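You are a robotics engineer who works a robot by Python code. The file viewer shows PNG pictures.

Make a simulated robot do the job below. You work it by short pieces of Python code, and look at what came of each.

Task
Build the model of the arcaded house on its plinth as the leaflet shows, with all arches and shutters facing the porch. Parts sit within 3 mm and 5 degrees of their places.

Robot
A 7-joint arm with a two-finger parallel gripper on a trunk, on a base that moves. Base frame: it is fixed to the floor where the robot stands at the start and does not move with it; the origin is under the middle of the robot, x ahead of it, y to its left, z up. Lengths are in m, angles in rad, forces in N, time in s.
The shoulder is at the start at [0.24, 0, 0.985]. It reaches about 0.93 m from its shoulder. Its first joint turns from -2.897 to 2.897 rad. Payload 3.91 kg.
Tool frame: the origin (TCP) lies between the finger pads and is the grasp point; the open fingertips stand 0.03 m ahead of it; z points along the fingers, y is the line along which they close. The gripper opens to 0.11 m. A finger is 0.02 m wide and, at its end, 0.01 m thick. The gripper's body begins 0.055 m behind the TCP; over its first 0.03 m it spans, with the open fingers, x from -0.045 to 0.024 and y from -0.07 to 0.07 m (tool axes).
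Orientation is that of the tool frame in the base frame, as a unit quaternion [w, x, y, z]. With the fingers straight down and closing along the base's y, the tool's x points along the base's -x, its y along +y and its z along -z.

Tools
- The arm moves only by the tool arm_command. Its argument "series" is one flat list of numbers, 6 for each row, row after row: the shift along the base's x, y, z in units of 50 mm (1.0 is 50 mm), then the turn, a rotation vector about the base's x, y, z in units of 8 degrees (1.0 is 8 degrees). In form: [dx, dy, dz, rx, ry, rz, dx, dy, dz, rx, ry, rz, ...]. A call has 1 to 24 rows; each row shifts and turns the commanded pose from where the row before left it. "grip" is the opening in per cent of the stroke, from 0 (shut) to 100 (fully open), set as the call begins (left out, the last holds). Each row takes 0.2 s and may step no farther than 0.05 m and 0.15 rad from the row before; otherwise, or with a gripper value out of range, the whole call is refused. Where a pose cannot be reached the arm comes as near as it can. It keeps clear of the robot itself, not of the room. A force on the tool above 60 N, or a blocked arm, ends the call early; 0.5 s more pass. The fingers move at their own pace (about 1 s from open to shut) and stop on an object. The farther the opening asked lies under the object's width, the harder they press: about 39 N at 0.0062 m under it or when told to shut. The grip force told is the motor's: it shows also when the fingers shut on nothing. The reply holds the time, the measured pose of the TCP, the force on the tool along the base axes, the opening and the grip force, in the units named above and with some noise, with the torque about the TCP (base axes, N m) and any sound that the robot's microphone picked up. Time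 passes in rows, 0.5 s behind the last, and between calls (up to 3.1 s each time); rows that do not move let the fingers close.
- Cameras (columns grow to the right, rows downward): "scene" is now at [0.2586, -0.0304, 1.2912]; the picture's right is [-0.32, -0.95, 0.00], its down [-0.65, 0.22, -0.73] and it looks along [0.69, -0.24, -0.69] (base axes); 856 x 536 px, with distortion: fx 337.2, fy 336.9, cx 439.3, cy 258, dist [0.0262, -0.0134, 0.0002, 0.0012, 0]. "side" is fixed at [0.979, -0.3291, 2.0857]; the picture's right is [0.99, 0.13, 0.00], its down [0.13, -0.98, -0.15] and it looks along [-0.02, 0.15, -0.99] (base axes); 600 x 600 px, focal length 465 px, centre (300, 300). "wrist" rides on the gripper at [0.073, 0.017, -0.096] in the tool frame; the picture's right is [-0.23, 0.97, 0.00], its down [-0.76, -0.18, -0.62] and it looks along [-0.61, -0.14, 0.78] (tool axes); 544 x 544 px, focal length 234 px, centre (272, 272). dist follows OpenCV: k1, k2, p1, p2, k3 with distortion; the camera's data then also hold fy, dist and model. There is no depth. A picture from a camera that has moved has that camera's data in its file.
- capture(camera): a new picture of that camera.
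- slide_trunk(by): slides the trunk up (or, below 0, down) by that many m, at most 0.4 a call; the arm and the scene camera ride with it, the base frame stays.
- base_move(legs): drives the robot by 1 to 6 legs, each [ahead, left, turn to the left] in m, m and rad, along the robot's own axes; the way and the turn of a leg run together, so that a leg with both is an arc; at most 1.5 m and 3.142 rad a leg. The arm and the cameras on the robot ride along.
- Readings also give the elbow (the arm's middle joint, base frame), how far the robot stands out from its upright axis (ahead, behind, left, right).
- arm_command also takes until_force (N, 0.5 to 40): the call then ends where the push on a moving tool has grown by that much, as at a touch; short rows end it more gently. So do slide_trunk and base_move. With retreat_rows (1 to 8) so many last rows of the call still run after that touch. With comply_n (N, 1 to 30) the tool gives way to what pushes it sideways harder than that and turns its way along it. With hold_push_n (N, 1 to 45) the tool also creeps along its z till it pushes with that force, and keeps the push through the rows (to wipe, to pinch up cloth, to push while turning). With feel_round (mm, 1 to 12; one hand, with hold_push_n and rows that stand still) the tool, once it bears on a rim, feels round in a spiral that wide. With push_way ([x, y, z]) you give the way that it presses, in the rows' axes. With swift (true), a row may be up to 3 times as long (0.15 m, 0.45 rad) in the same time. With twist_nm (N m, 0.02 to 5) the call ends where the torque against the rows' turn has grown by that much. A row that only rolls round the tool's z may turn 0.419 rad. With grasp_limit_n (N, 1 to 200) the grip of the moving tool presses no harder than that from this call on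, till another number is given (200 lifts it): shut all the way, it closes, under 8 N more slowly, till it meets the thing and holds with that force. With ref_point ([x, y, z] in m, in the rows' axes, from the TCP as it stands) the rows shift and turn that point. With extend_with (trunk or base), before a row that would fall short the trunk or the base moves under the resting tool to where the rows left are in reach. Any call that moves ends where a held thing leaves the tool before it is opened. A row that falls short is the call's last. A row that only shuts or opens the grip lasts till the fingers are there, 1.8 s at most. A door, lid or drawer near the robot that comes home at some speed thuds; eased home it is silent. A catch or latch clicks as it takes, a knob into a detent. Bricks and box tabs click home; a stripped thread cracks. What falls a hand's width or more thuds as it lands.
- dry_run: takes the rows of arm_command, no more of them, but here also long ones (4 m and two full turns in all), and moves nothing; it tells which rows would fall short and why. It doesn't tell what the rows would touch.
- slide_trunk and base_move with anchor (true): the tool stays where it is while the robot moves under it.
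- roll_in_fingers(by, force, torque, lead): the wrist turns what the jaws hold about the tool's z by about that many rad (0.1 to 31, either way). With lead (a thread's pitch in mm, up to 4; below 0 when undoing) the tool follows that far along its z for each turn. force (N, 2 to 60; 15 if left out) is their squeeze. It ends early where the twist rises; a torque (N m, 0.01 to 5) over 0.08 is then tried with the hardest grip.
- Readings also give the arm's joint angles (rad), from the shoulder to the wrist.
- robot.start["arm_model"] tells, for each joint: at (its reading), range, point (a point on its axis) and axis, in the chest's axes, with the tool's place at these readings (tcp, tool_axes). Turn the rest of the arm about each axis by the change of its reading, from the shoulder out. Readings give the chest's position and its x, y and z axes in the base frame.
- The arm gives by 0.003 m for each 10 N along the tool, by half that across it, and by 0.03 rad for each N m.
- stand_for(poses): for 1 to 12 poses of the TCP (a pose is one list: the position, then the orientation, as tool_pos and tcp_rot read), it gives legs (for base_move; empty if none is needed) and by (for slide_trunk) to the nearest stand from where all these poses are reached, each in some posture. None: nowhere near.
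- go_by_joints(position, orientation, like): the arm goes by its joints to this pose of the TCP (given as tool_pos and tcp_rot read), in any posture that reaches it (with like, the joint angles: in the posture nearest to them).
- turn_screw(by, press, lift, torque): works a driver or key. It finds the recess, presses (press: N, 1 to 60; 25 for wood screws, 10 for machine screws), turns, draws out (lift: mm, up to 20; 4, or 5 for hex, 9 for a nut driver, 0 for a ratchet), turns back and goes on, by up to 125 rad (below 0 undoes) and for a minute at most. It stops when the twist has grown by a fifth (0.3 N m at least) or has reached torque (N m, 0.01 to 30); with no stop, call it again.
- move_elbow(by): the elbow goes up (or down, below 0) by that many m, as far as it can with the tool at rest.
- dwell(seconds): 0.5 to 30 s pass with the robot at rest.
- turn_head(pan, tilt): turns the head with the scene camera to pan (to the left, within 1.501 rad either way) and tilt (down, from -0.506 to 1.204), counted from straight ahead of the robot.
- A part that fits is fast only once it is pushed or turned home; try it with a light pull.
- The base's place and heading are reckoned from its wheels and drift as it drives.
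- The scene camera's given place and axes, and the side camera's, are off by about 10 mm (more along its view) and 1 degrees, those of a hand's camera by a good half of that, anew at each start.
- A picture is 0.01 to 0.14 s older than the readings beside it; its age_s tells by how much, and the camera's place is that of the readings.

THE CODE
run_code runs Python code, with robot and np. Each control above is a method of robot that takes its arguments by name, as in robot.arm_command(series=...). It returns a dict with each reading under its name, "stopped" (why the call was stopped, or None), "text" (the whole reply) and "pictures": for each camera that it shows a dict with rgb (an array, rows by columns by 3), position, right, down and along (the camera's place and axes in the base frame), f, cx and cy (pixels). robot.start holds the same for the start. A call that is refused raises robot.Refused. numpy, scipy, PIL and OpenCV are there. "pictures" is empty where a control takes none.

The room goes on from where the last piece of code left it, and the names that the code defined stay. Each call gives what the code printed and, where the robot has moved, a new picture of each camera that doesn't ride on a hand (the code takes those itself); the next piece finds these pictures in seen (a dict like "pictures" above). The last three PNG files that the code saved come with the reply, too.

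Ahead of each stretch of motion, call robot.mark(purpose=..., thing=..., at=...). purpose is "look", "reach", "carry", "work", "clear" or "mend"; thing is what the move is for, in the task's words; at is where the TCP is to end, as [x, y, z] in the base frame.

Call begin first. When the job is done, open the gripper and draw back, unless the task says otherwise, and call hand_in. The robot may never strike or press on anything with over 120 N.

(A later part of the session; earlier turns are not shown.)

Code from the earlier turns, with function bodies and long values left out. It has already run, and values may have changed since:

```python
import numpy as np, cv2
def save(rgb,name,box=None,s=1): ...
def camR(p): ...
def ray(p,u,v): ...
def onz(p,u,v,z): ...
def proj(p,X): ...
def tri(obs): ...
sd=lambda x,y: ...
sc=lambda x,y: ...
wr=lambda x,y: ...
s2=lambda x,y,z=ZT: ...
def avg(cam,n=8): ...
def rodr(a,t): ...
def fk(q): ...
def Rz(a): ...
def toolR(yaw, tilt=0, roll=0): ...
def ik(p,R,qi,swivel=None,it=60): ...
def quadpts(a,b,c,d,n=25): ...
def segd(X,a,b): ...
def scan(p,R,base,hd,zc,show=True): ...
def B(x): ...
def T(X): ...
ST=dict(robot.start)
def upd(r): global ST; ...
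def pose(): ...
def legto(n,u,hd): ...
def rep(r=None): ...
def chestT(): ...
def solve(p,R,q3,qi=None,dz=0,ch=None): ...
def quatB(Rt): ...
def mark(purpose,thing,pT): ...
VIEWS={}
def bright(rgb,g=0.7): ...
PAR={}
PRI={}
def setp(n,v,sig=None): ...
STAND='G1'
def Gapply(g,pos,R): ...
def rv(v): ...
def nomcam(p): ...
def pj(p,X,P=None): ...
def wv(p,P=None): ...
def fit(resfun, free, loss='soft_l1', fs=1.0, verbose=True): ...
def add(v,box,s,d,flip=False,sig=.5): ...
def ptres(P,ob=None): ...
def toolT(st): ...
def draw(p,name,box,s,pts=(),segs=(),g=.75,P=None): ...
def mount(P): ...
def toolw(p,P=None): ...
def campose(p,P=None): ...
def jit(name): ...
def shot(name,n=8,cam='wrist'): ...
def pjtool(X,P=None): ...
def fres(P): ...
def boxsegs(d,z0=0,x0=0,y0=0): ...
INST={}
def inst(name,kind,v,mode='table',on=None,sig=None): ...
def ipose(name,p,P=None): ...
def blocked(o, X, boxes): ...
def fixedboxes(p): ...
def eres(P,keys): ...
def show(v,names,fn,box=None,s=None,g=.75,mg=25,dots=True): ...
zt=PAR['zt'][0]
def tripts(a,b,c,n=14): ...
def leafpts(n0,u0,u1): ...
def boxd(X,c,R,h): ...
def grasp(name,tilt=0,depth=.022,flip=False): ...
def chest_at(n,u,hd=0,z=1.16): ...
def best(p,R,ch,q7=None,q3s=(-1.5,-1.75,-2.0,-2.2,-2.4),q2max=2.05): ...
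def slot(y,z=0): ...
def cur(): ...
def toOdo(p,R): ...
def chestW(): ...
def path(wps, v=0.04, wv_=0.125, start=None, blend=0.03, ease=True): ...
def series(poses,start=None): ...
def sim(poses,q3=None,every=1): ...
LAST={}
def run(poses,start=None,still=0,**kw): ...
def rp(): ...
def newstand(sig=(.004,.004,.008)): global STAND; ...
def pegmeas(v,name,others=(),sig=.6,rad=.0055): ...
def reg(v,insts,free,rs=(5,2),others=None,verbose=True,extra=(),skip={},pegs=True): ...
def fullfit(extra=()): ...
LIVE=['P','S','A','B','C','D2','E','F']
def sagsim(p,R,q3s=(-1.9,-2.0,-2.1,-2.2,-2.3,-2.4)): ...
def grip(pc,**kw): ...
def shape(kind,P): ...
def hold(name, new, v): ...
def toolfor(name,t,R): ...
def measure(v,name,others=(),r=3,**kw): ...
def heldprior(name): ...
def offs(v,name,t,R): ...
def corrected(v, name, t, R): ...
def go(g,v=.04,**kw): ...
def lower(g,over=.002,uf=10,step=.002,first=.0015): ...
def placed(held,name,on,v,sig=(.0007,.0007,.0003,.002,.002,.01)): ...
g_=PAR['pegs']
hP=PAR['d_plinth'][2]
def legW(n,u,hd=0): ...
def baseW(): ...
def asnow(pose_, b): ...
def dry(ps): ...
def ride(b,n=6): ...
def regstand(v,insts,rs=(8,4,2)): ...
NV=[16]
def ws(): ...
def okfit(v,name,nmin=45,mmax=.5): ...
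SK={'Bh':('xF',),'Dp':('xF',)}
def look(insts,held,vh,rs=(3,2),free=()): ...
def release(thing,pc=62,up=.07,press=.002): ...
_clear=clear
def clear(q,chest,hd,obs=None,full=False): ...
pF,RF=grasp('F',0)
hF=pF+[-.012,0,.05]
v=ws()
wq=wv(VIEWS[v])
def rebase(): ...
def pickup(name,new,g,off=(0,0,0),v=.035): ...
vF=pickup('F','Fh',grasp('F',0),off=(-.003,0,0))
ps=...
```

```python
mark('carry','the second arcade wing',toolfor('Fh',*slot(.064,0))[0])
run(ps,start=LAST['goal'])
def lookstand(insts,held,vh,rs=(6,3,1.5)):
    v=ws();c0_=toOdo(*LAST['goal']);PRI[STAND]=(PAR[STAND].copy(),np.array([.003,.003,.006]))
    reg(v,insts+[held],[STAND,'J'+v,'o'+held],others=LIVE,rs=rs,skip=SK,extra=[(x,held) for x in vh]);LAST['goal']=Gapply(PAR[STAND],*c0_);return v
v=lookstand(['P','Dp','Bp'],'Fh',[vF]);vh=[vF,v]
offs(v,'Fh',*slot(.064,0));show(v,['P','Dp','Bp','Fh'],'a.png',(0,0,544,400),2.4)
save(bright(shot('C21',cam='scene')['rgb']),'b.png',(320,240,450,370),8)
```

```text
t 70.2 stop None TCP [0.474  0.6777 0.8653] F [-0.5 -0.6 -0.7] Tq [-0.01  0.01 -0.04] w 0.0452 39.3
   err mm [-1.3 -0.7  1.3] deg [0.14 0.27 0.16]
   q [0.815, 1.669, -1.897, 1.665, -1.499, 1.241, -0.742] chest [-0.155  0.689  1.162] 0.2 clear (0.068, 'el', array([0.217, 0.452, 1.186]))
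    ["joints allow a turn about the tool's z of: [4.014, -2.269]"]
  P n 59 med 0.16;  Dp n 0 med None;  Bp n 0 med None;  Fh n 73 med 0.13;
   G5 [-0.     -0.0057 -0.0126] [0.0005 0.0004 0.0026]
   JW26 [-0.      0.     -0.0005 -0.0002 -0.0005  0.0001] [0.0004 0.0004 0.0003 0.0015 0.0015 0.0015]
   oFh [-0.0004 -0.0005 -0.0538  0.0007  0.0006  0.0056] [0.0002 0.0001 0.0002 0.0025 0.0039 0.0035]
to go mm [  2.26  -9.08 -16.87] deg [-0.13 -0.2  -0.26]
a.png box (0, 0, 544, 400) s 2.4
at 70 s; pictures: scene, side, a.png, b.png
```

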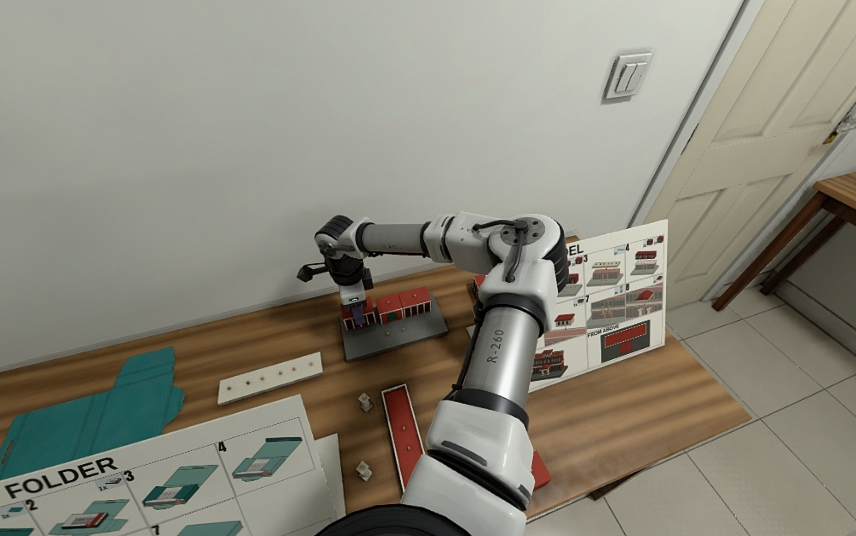

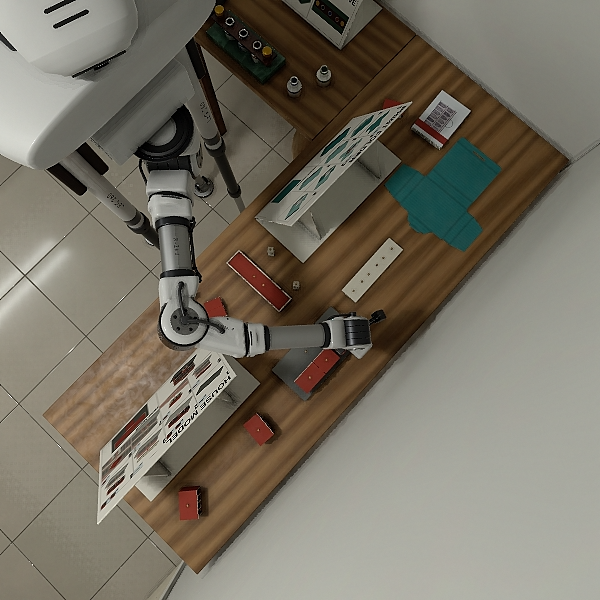

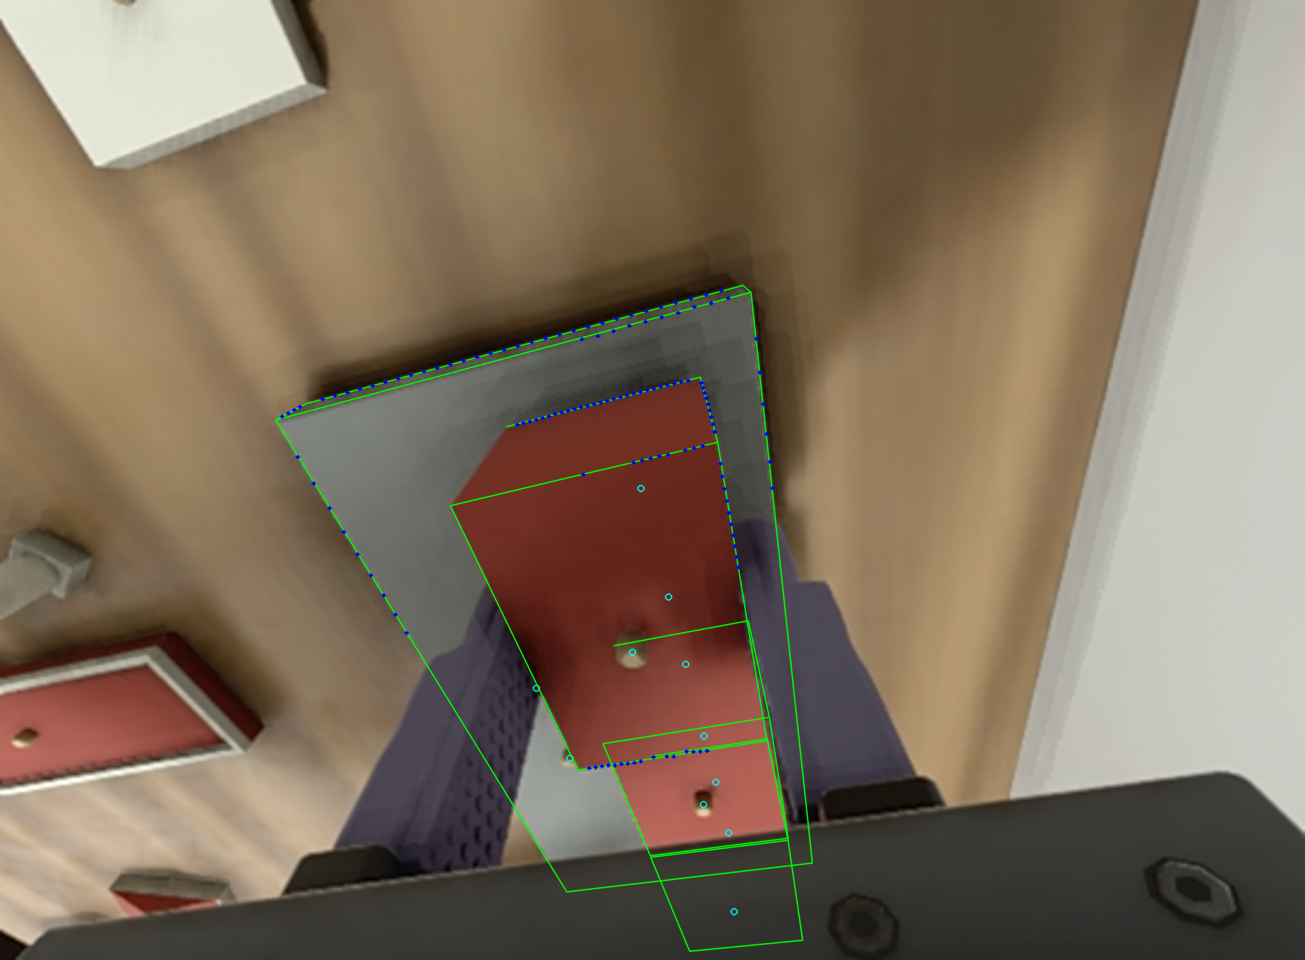

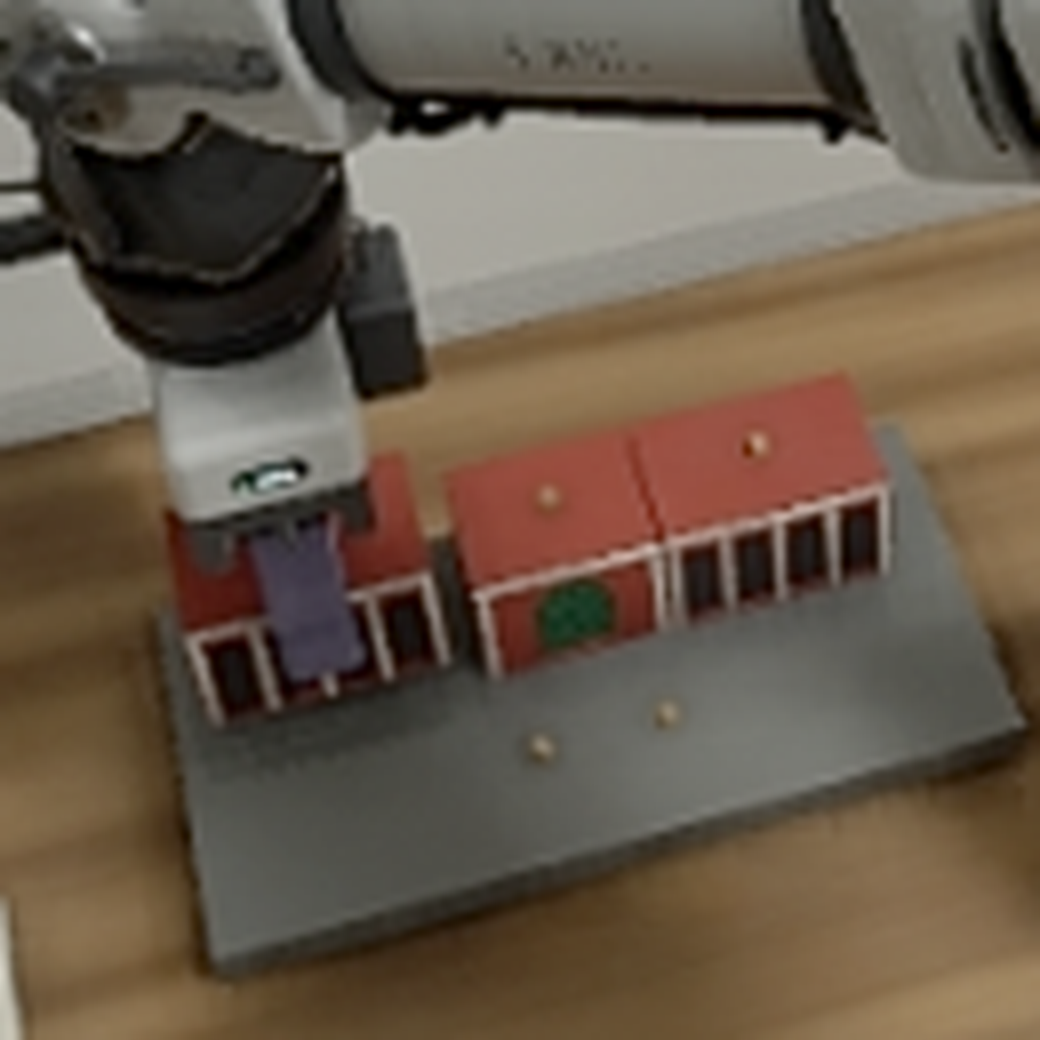

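```python
def seat(held,insts,tgt,v,vh,side=(0,0,0),h=.0095,over=.003,tol=.002,uf=10):
    t,R=tgt()
    go(corrected(v,held,t+np.array(side)+[0,0,h],R),v=.008)
    v=look(insts,held,vh);vh.append(v);t,R=tgt()
    d,r_,_=offs(v,held,t,R)
    if np.abs(d[:2]).max()<tol:
        r=lower(corrected(v,held,t,R),over=over,uf=uf)
        v=look(insts,held,[],rs=(2.5,1.5));d,r_,_=offs(v,held,*tgt())
    show(v,insts+[held],'a.png',(0,0,544,400),2.4);return v,d
v,d=seat('Fh',['P','Bp'],lambda:slot(.0638,0),v,vh,side=(0,.0004,0))
```

```text
to go mm [ 2.26 -8.88 -7.37] deg [-0.13 -0.2  -0.26]
t 71.3 stop None TCP [0.4754 0.6732 0.8565] F [-0.3 -0.4 -1.5] Tq [ 0.03 -0.02  0.01] w 0.0452 39.1
   err mm [-1.2  1.9 -0.1] deg [ 0.1  -0.08  0.42]
   q [0.826, 1.656, -1.911, 1.656, -1.517, 1.223, -0.756] chest [-0.156  0.69   1.162] 0.3 clear (0.06, 'el', array([0.214, 0.45 , 1.181]))
    ["joints allow a turn about the tool's z of: [4.014, -2.094]"]
  P n 54 med 0.27;  Bp n 0 med None;  Fh n 71 med 0.1;
   JW27 [-0.0002 -0.0003 -0.0006 -0.0004 -0.0004  0.0007] [0.0002 0.0002 0.0003 0.0014 0.0014 0.0014]
   oFh [-0.0003 -0.0005 -0.0538  0.0008  0.0004  0.0057] [0.0002 0.0001 0.0001 0.0022 0.0036 0.0032]
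to go mm [-0.27 -2.64 -8.02] deg [ 0.04  0.36 -0.3 ]
a.png box (0, 0, 544, 400) s 2.4
at 71 s; pictures: scene, side, a.png
```

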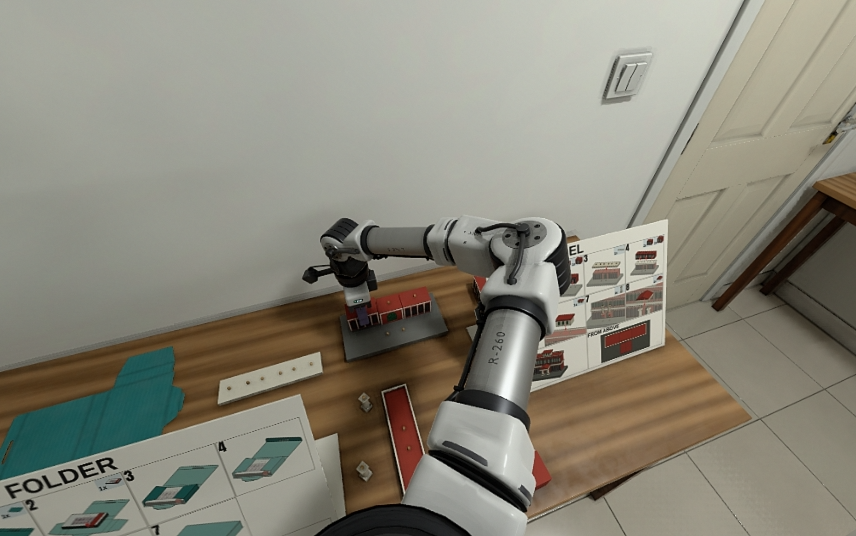

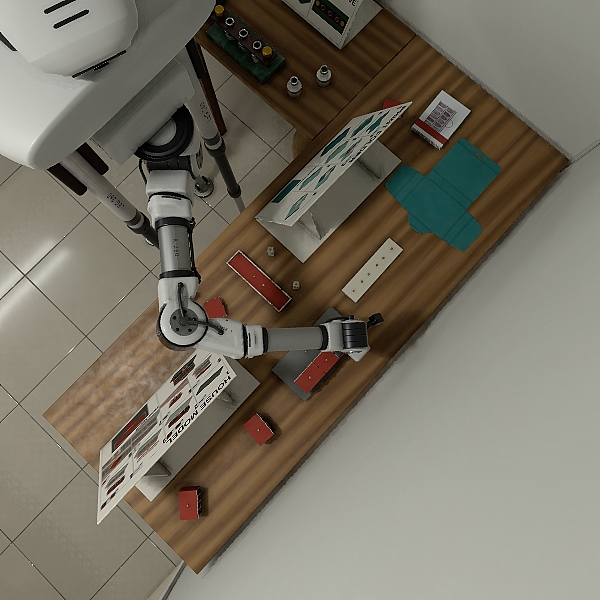

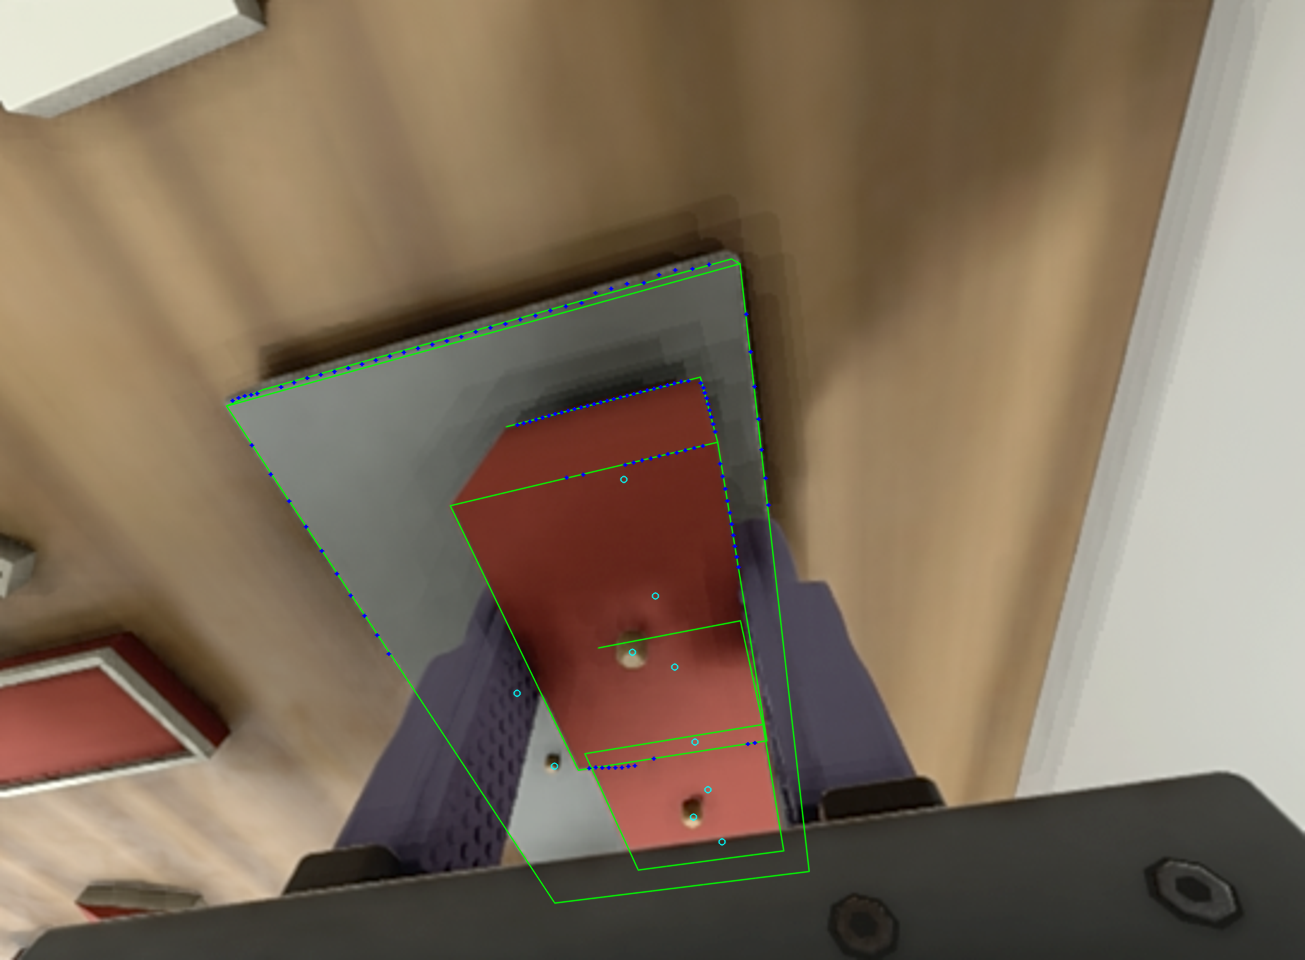

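```python
def jit(name):
    p=VIEWS[name];p['J']='J'+name
    if p['cam']=='wrist': setp('J'+name,np.zeros(6),[.0008]*3+[.002]*3)
    elif p['cam']=='scene': setp('J'+name,np.zeros(6),[.0015]*3+[.003]*3)
jit(v);PAR['J'+v][1]=-.002
reg(v,['P','Fh'],['J'+v],others=LIVE,rs=(2.5,1.5),skip=SK)
offs(v,'Fh',*slot(.0638,0));show(v,['P','Bp','Fh'],'a.png',(80,90,350,360),4.5)
offs(vh[1],'Fh',*slot(.0638,0));show(vh[1],['P','Bp','Fh'],'b.png',(80,90,350,360),4.5)
```

```text
P n 54 med 0.14;  Fh n 68 med 0.1;
   JW27 [-0.0002 -0.002  -0.0008 -0.0011 -0.0003  0.0003] [0.0002 0.0002 0.0003 0.0019 0.0019 0.0017]
to go mm [-0.2  -0.93 -7.83] deg [ 0.08  0.36 -0.28]
a.png box (80, 90, 350, 360) s 4.5
to go mm [  2.25  -9.3  -16.89] deg [-0.13 -0.19 -0.26]
b.png box (80, 90, 350, 360) s 4.5
at 71 s; pictures: a.png, b.png
```

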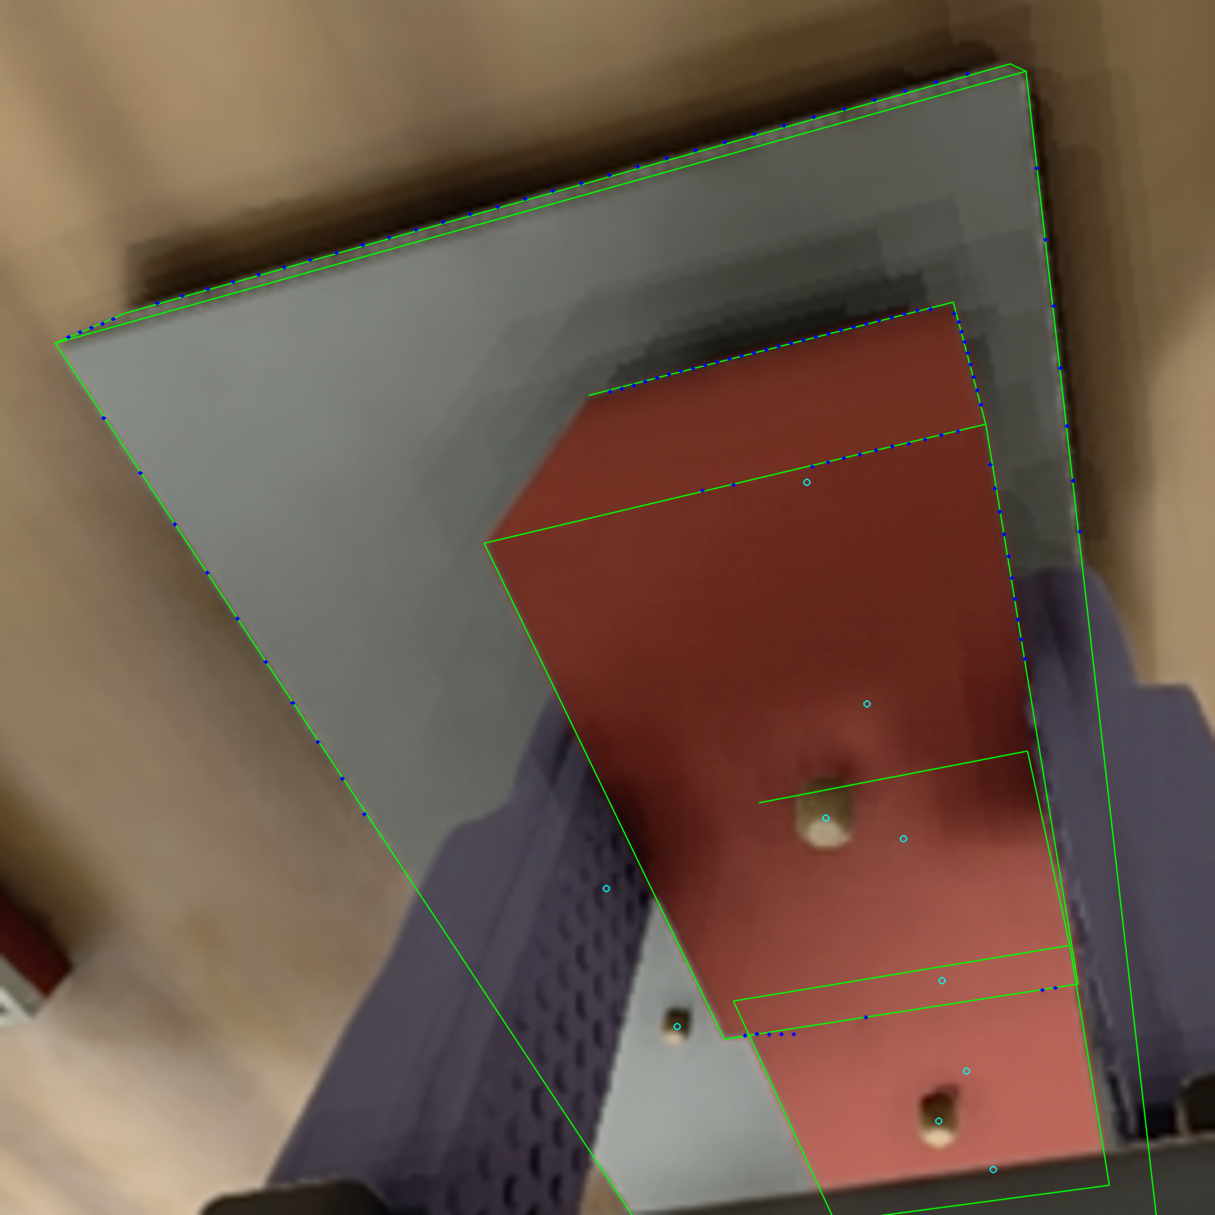

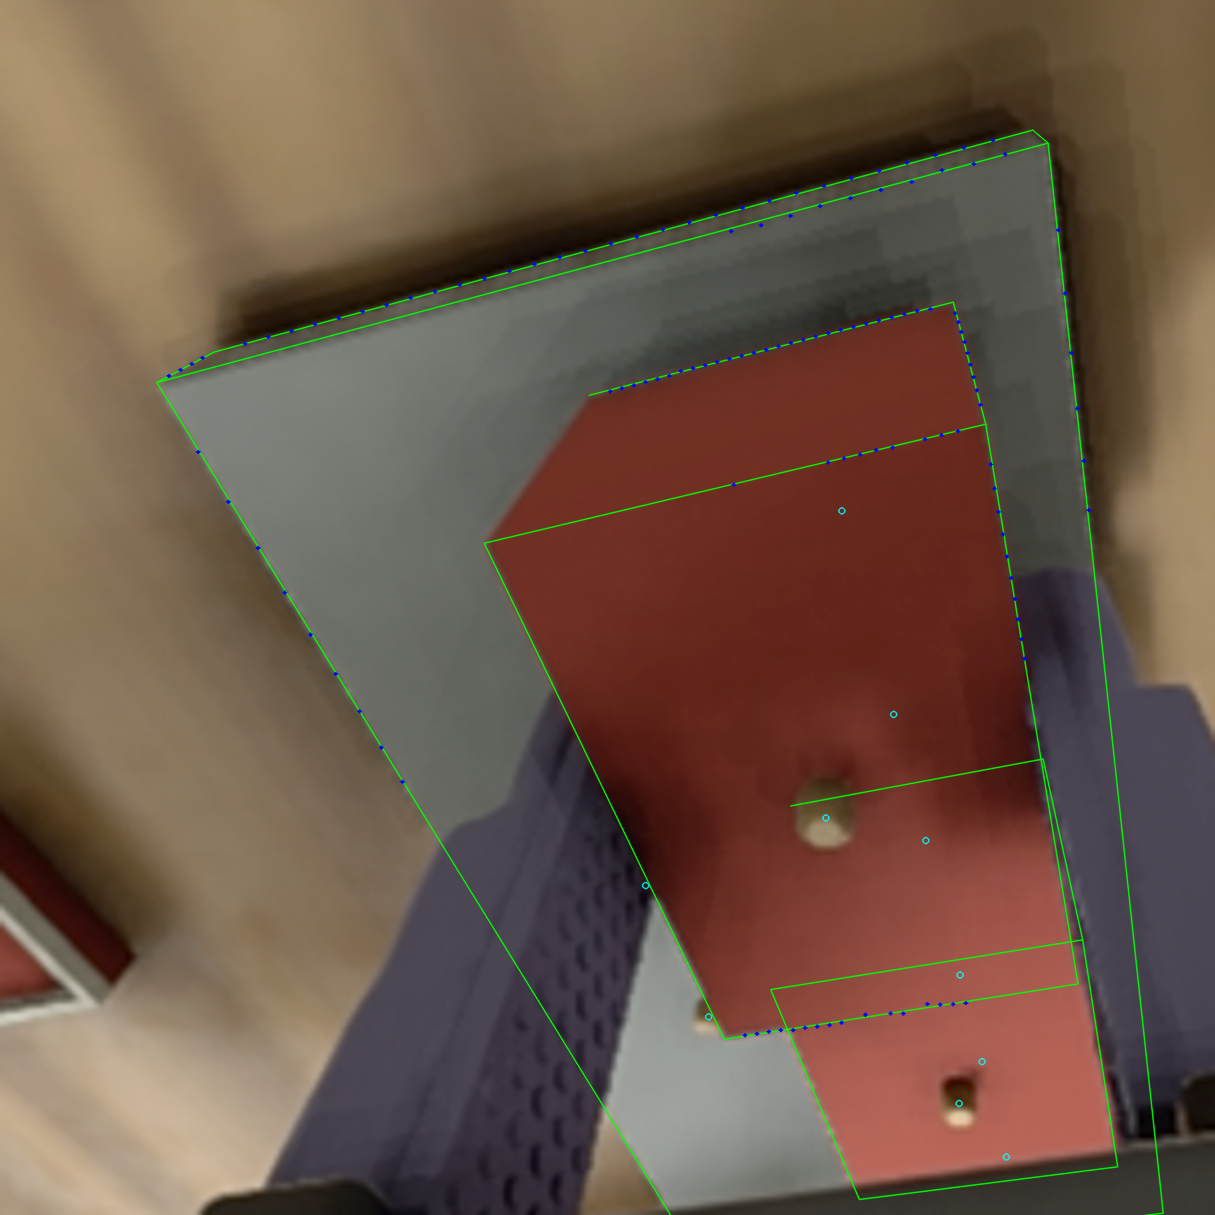

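```python
def look(insts,held,vh,rs=(4,2.5,1.5),free=(),prev=None):
    # start the fit from the commanded step since the last picture
    v=ws();p=VIEWS[v];p['cmd']=LAST['goal']
    pv=VIEWS.get('W%d'%(NV[0]-1))
    if pv is not None and 'cmd' in pv and pv['G']==p['G'] and np.linalg.norm(p['cmd'][0]-pv['cmd'][0])<.03:
        d=toolw(pv)[0]+p['cmd'][0]-pv['cmd'][0]-toolw(p)[0];PAR['J'+v][:2]=.6*np.clip(d[:2],-.003,.003)
    reg(v,insts+[held],['J'+v,'o'+held]+list(free),others=LIVE,rs=rs,skip=SK,extra=[(x,held) for x in vh]);return v
VIEWS[v]['cmd']=LAST['goal']
r=lower(corrected(v,'Fh',*slot(.0640,0)),over=.003)
v=look(['P'],'Fh',[],rs=(2.5,1.5));offs(v,'Fh',*slot(.0638,0));show(v,['P','Bp','Fh'],'a.png',(60,70,350,360),4)
```

```text
to go mm [-0.2  -0.73 -7.83] deg [ 0.08  0.36 -0.28]
t 72.8 stop None TCP [0.4748 0.6718 0.8483] F [3.  1.1 6. ] Tq [-0.08  0.03  0.03] w 0.0452 38.7
   err mm [-1.9  1.3  2.5] deg [0.13 0.01 0.28]
   q [0.822, 1.642, -1.92, 1.641, -1.518, 1.218, -0.757] chest [-0.156  0.69   1.162] 0.3 clear (0.055, 'el', array([0.214, 0.451, 1.176]))
    ["joints allow a turn about the tool's z of: [4.014, -2.094]"]
  P n 51 med 0.16;  Fh n 81 med 0.09;
   JW28 [ 0.0008 -0.0007 -0.0005 -0.0002 -0.0005  0.0007] [0.0002 0.0002 0.0003 0.0019 0.0019 0.0018]
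   oFh [-0.0004 -0.0004 -0.0528 -0.0008  0.0013  0.0054] [0.0002 0.0002 0.0002 0.0034 0.0046 0.004 ]
to go mm [-0.23 -1.16 -0.88] deg [ 0.01 -0.13  0.13]
a.png box (60, 70, 350, 360) s 4
at 73 s; pictures: scene, side, a.png
```

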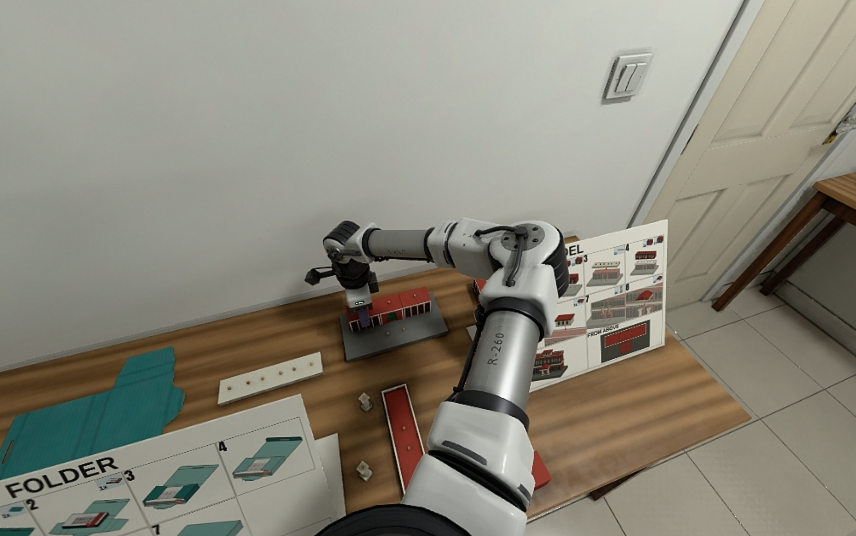

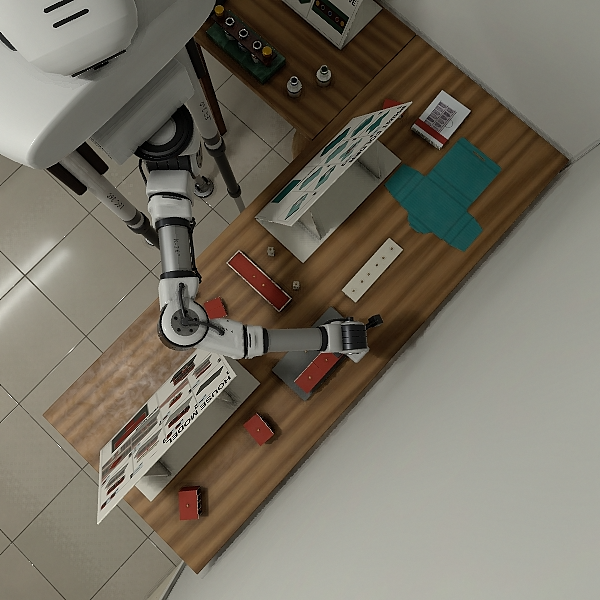

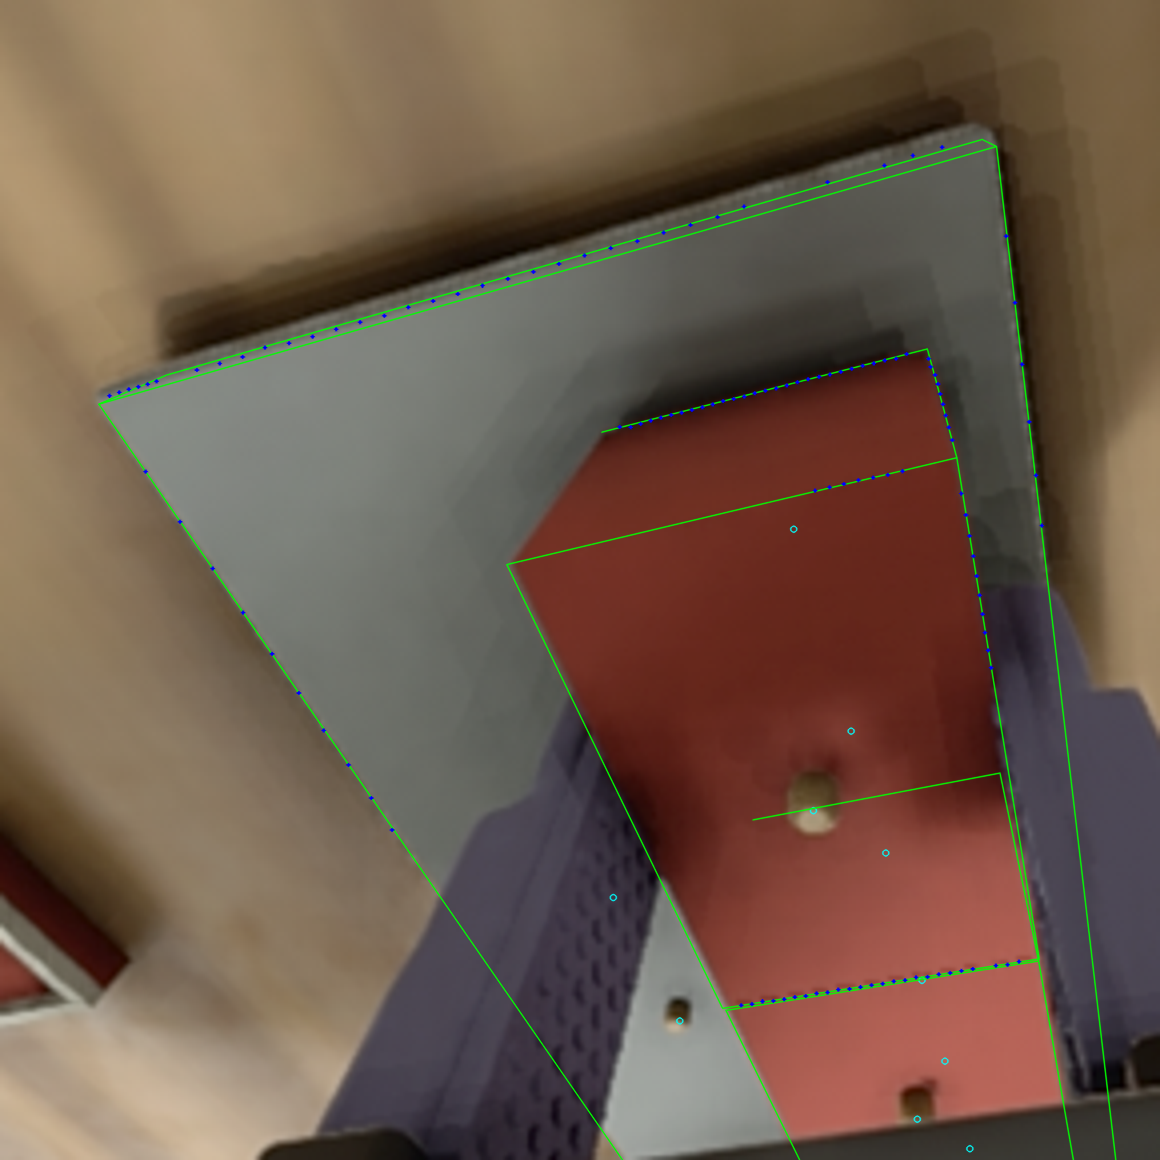

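```python
release('the second arcade wing',up=0,press=0,pc=66)
placed('Fh','Fp','P',[g_[2],.064,hP,0,0,0])
pS,RS=grasp('S',0,depth=.0077)
mark('reach','the floor slab',pS)
p0,R0_=LAST['goal']
go([(p0+[0,0,.045],R0_),(np.array([.44,.76,.895]),RS),(pS+[0,0,.04],RS)],v=.045)
v=ws();reg(v,['S'],['oS'],others=LIVE,rs=(6,3,2),skip=SK)
show(v,['S','P','Fp'],'a.png',(0,0,544,400),2.4)
save(bright(shot('C22',cam='scene')['rgb']),'b.png',(320,240,470,390),7)
```

```text
t 73.7 stop None TCP [0.4759 0.6695 0.8483] F [ 0.6 -0.5 -0.3] Tq [0.   0.   0.02] w 0.073 0.0
   err mm [-0.8 -1.  -0.5] deg [0.13 0.01 0.28]
   q [0.826, 1.644, -1.92, 1.644, -1.52, 1.216, -0.756] chest [-0.156  0.69   1.162] 0.3 clear (0.055, 'el', array([0.214, 0.45 , 1.176]))
    ["joints allow a turn about the tool's z of: [4.014, -2.094]"]
t 75.8 stop None TCP [0.4032 0.8804 0.8479] F [ 0.2 -0.3  0.6] Tq [-0.01  0.01 -0.03] w 0.073 0.1
   err mm [-0.9 -2.3 -1.8] deg [ 0.    0.26 -0.  ]
   q [0.463, 1.634, -1.901, 1.778, -1.571, 1.237, -0.271] chest [-0.155  0.691  1.159] 0.3 clear (0.102, 'fing', array([0.283, 0.563, 1.17 ]))
    ["joints allow a turn about the tool's z of: [3.316, -2.618]"]
  S n 91 med 0.53;
   oS [0.4032 0.8814 0.0094] [0.0001 0.0002 0.0012]
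a.png box (0, 0, 544, 400) s 2.4
at 76 s; pictures: scene, side, a.png, b.png
```

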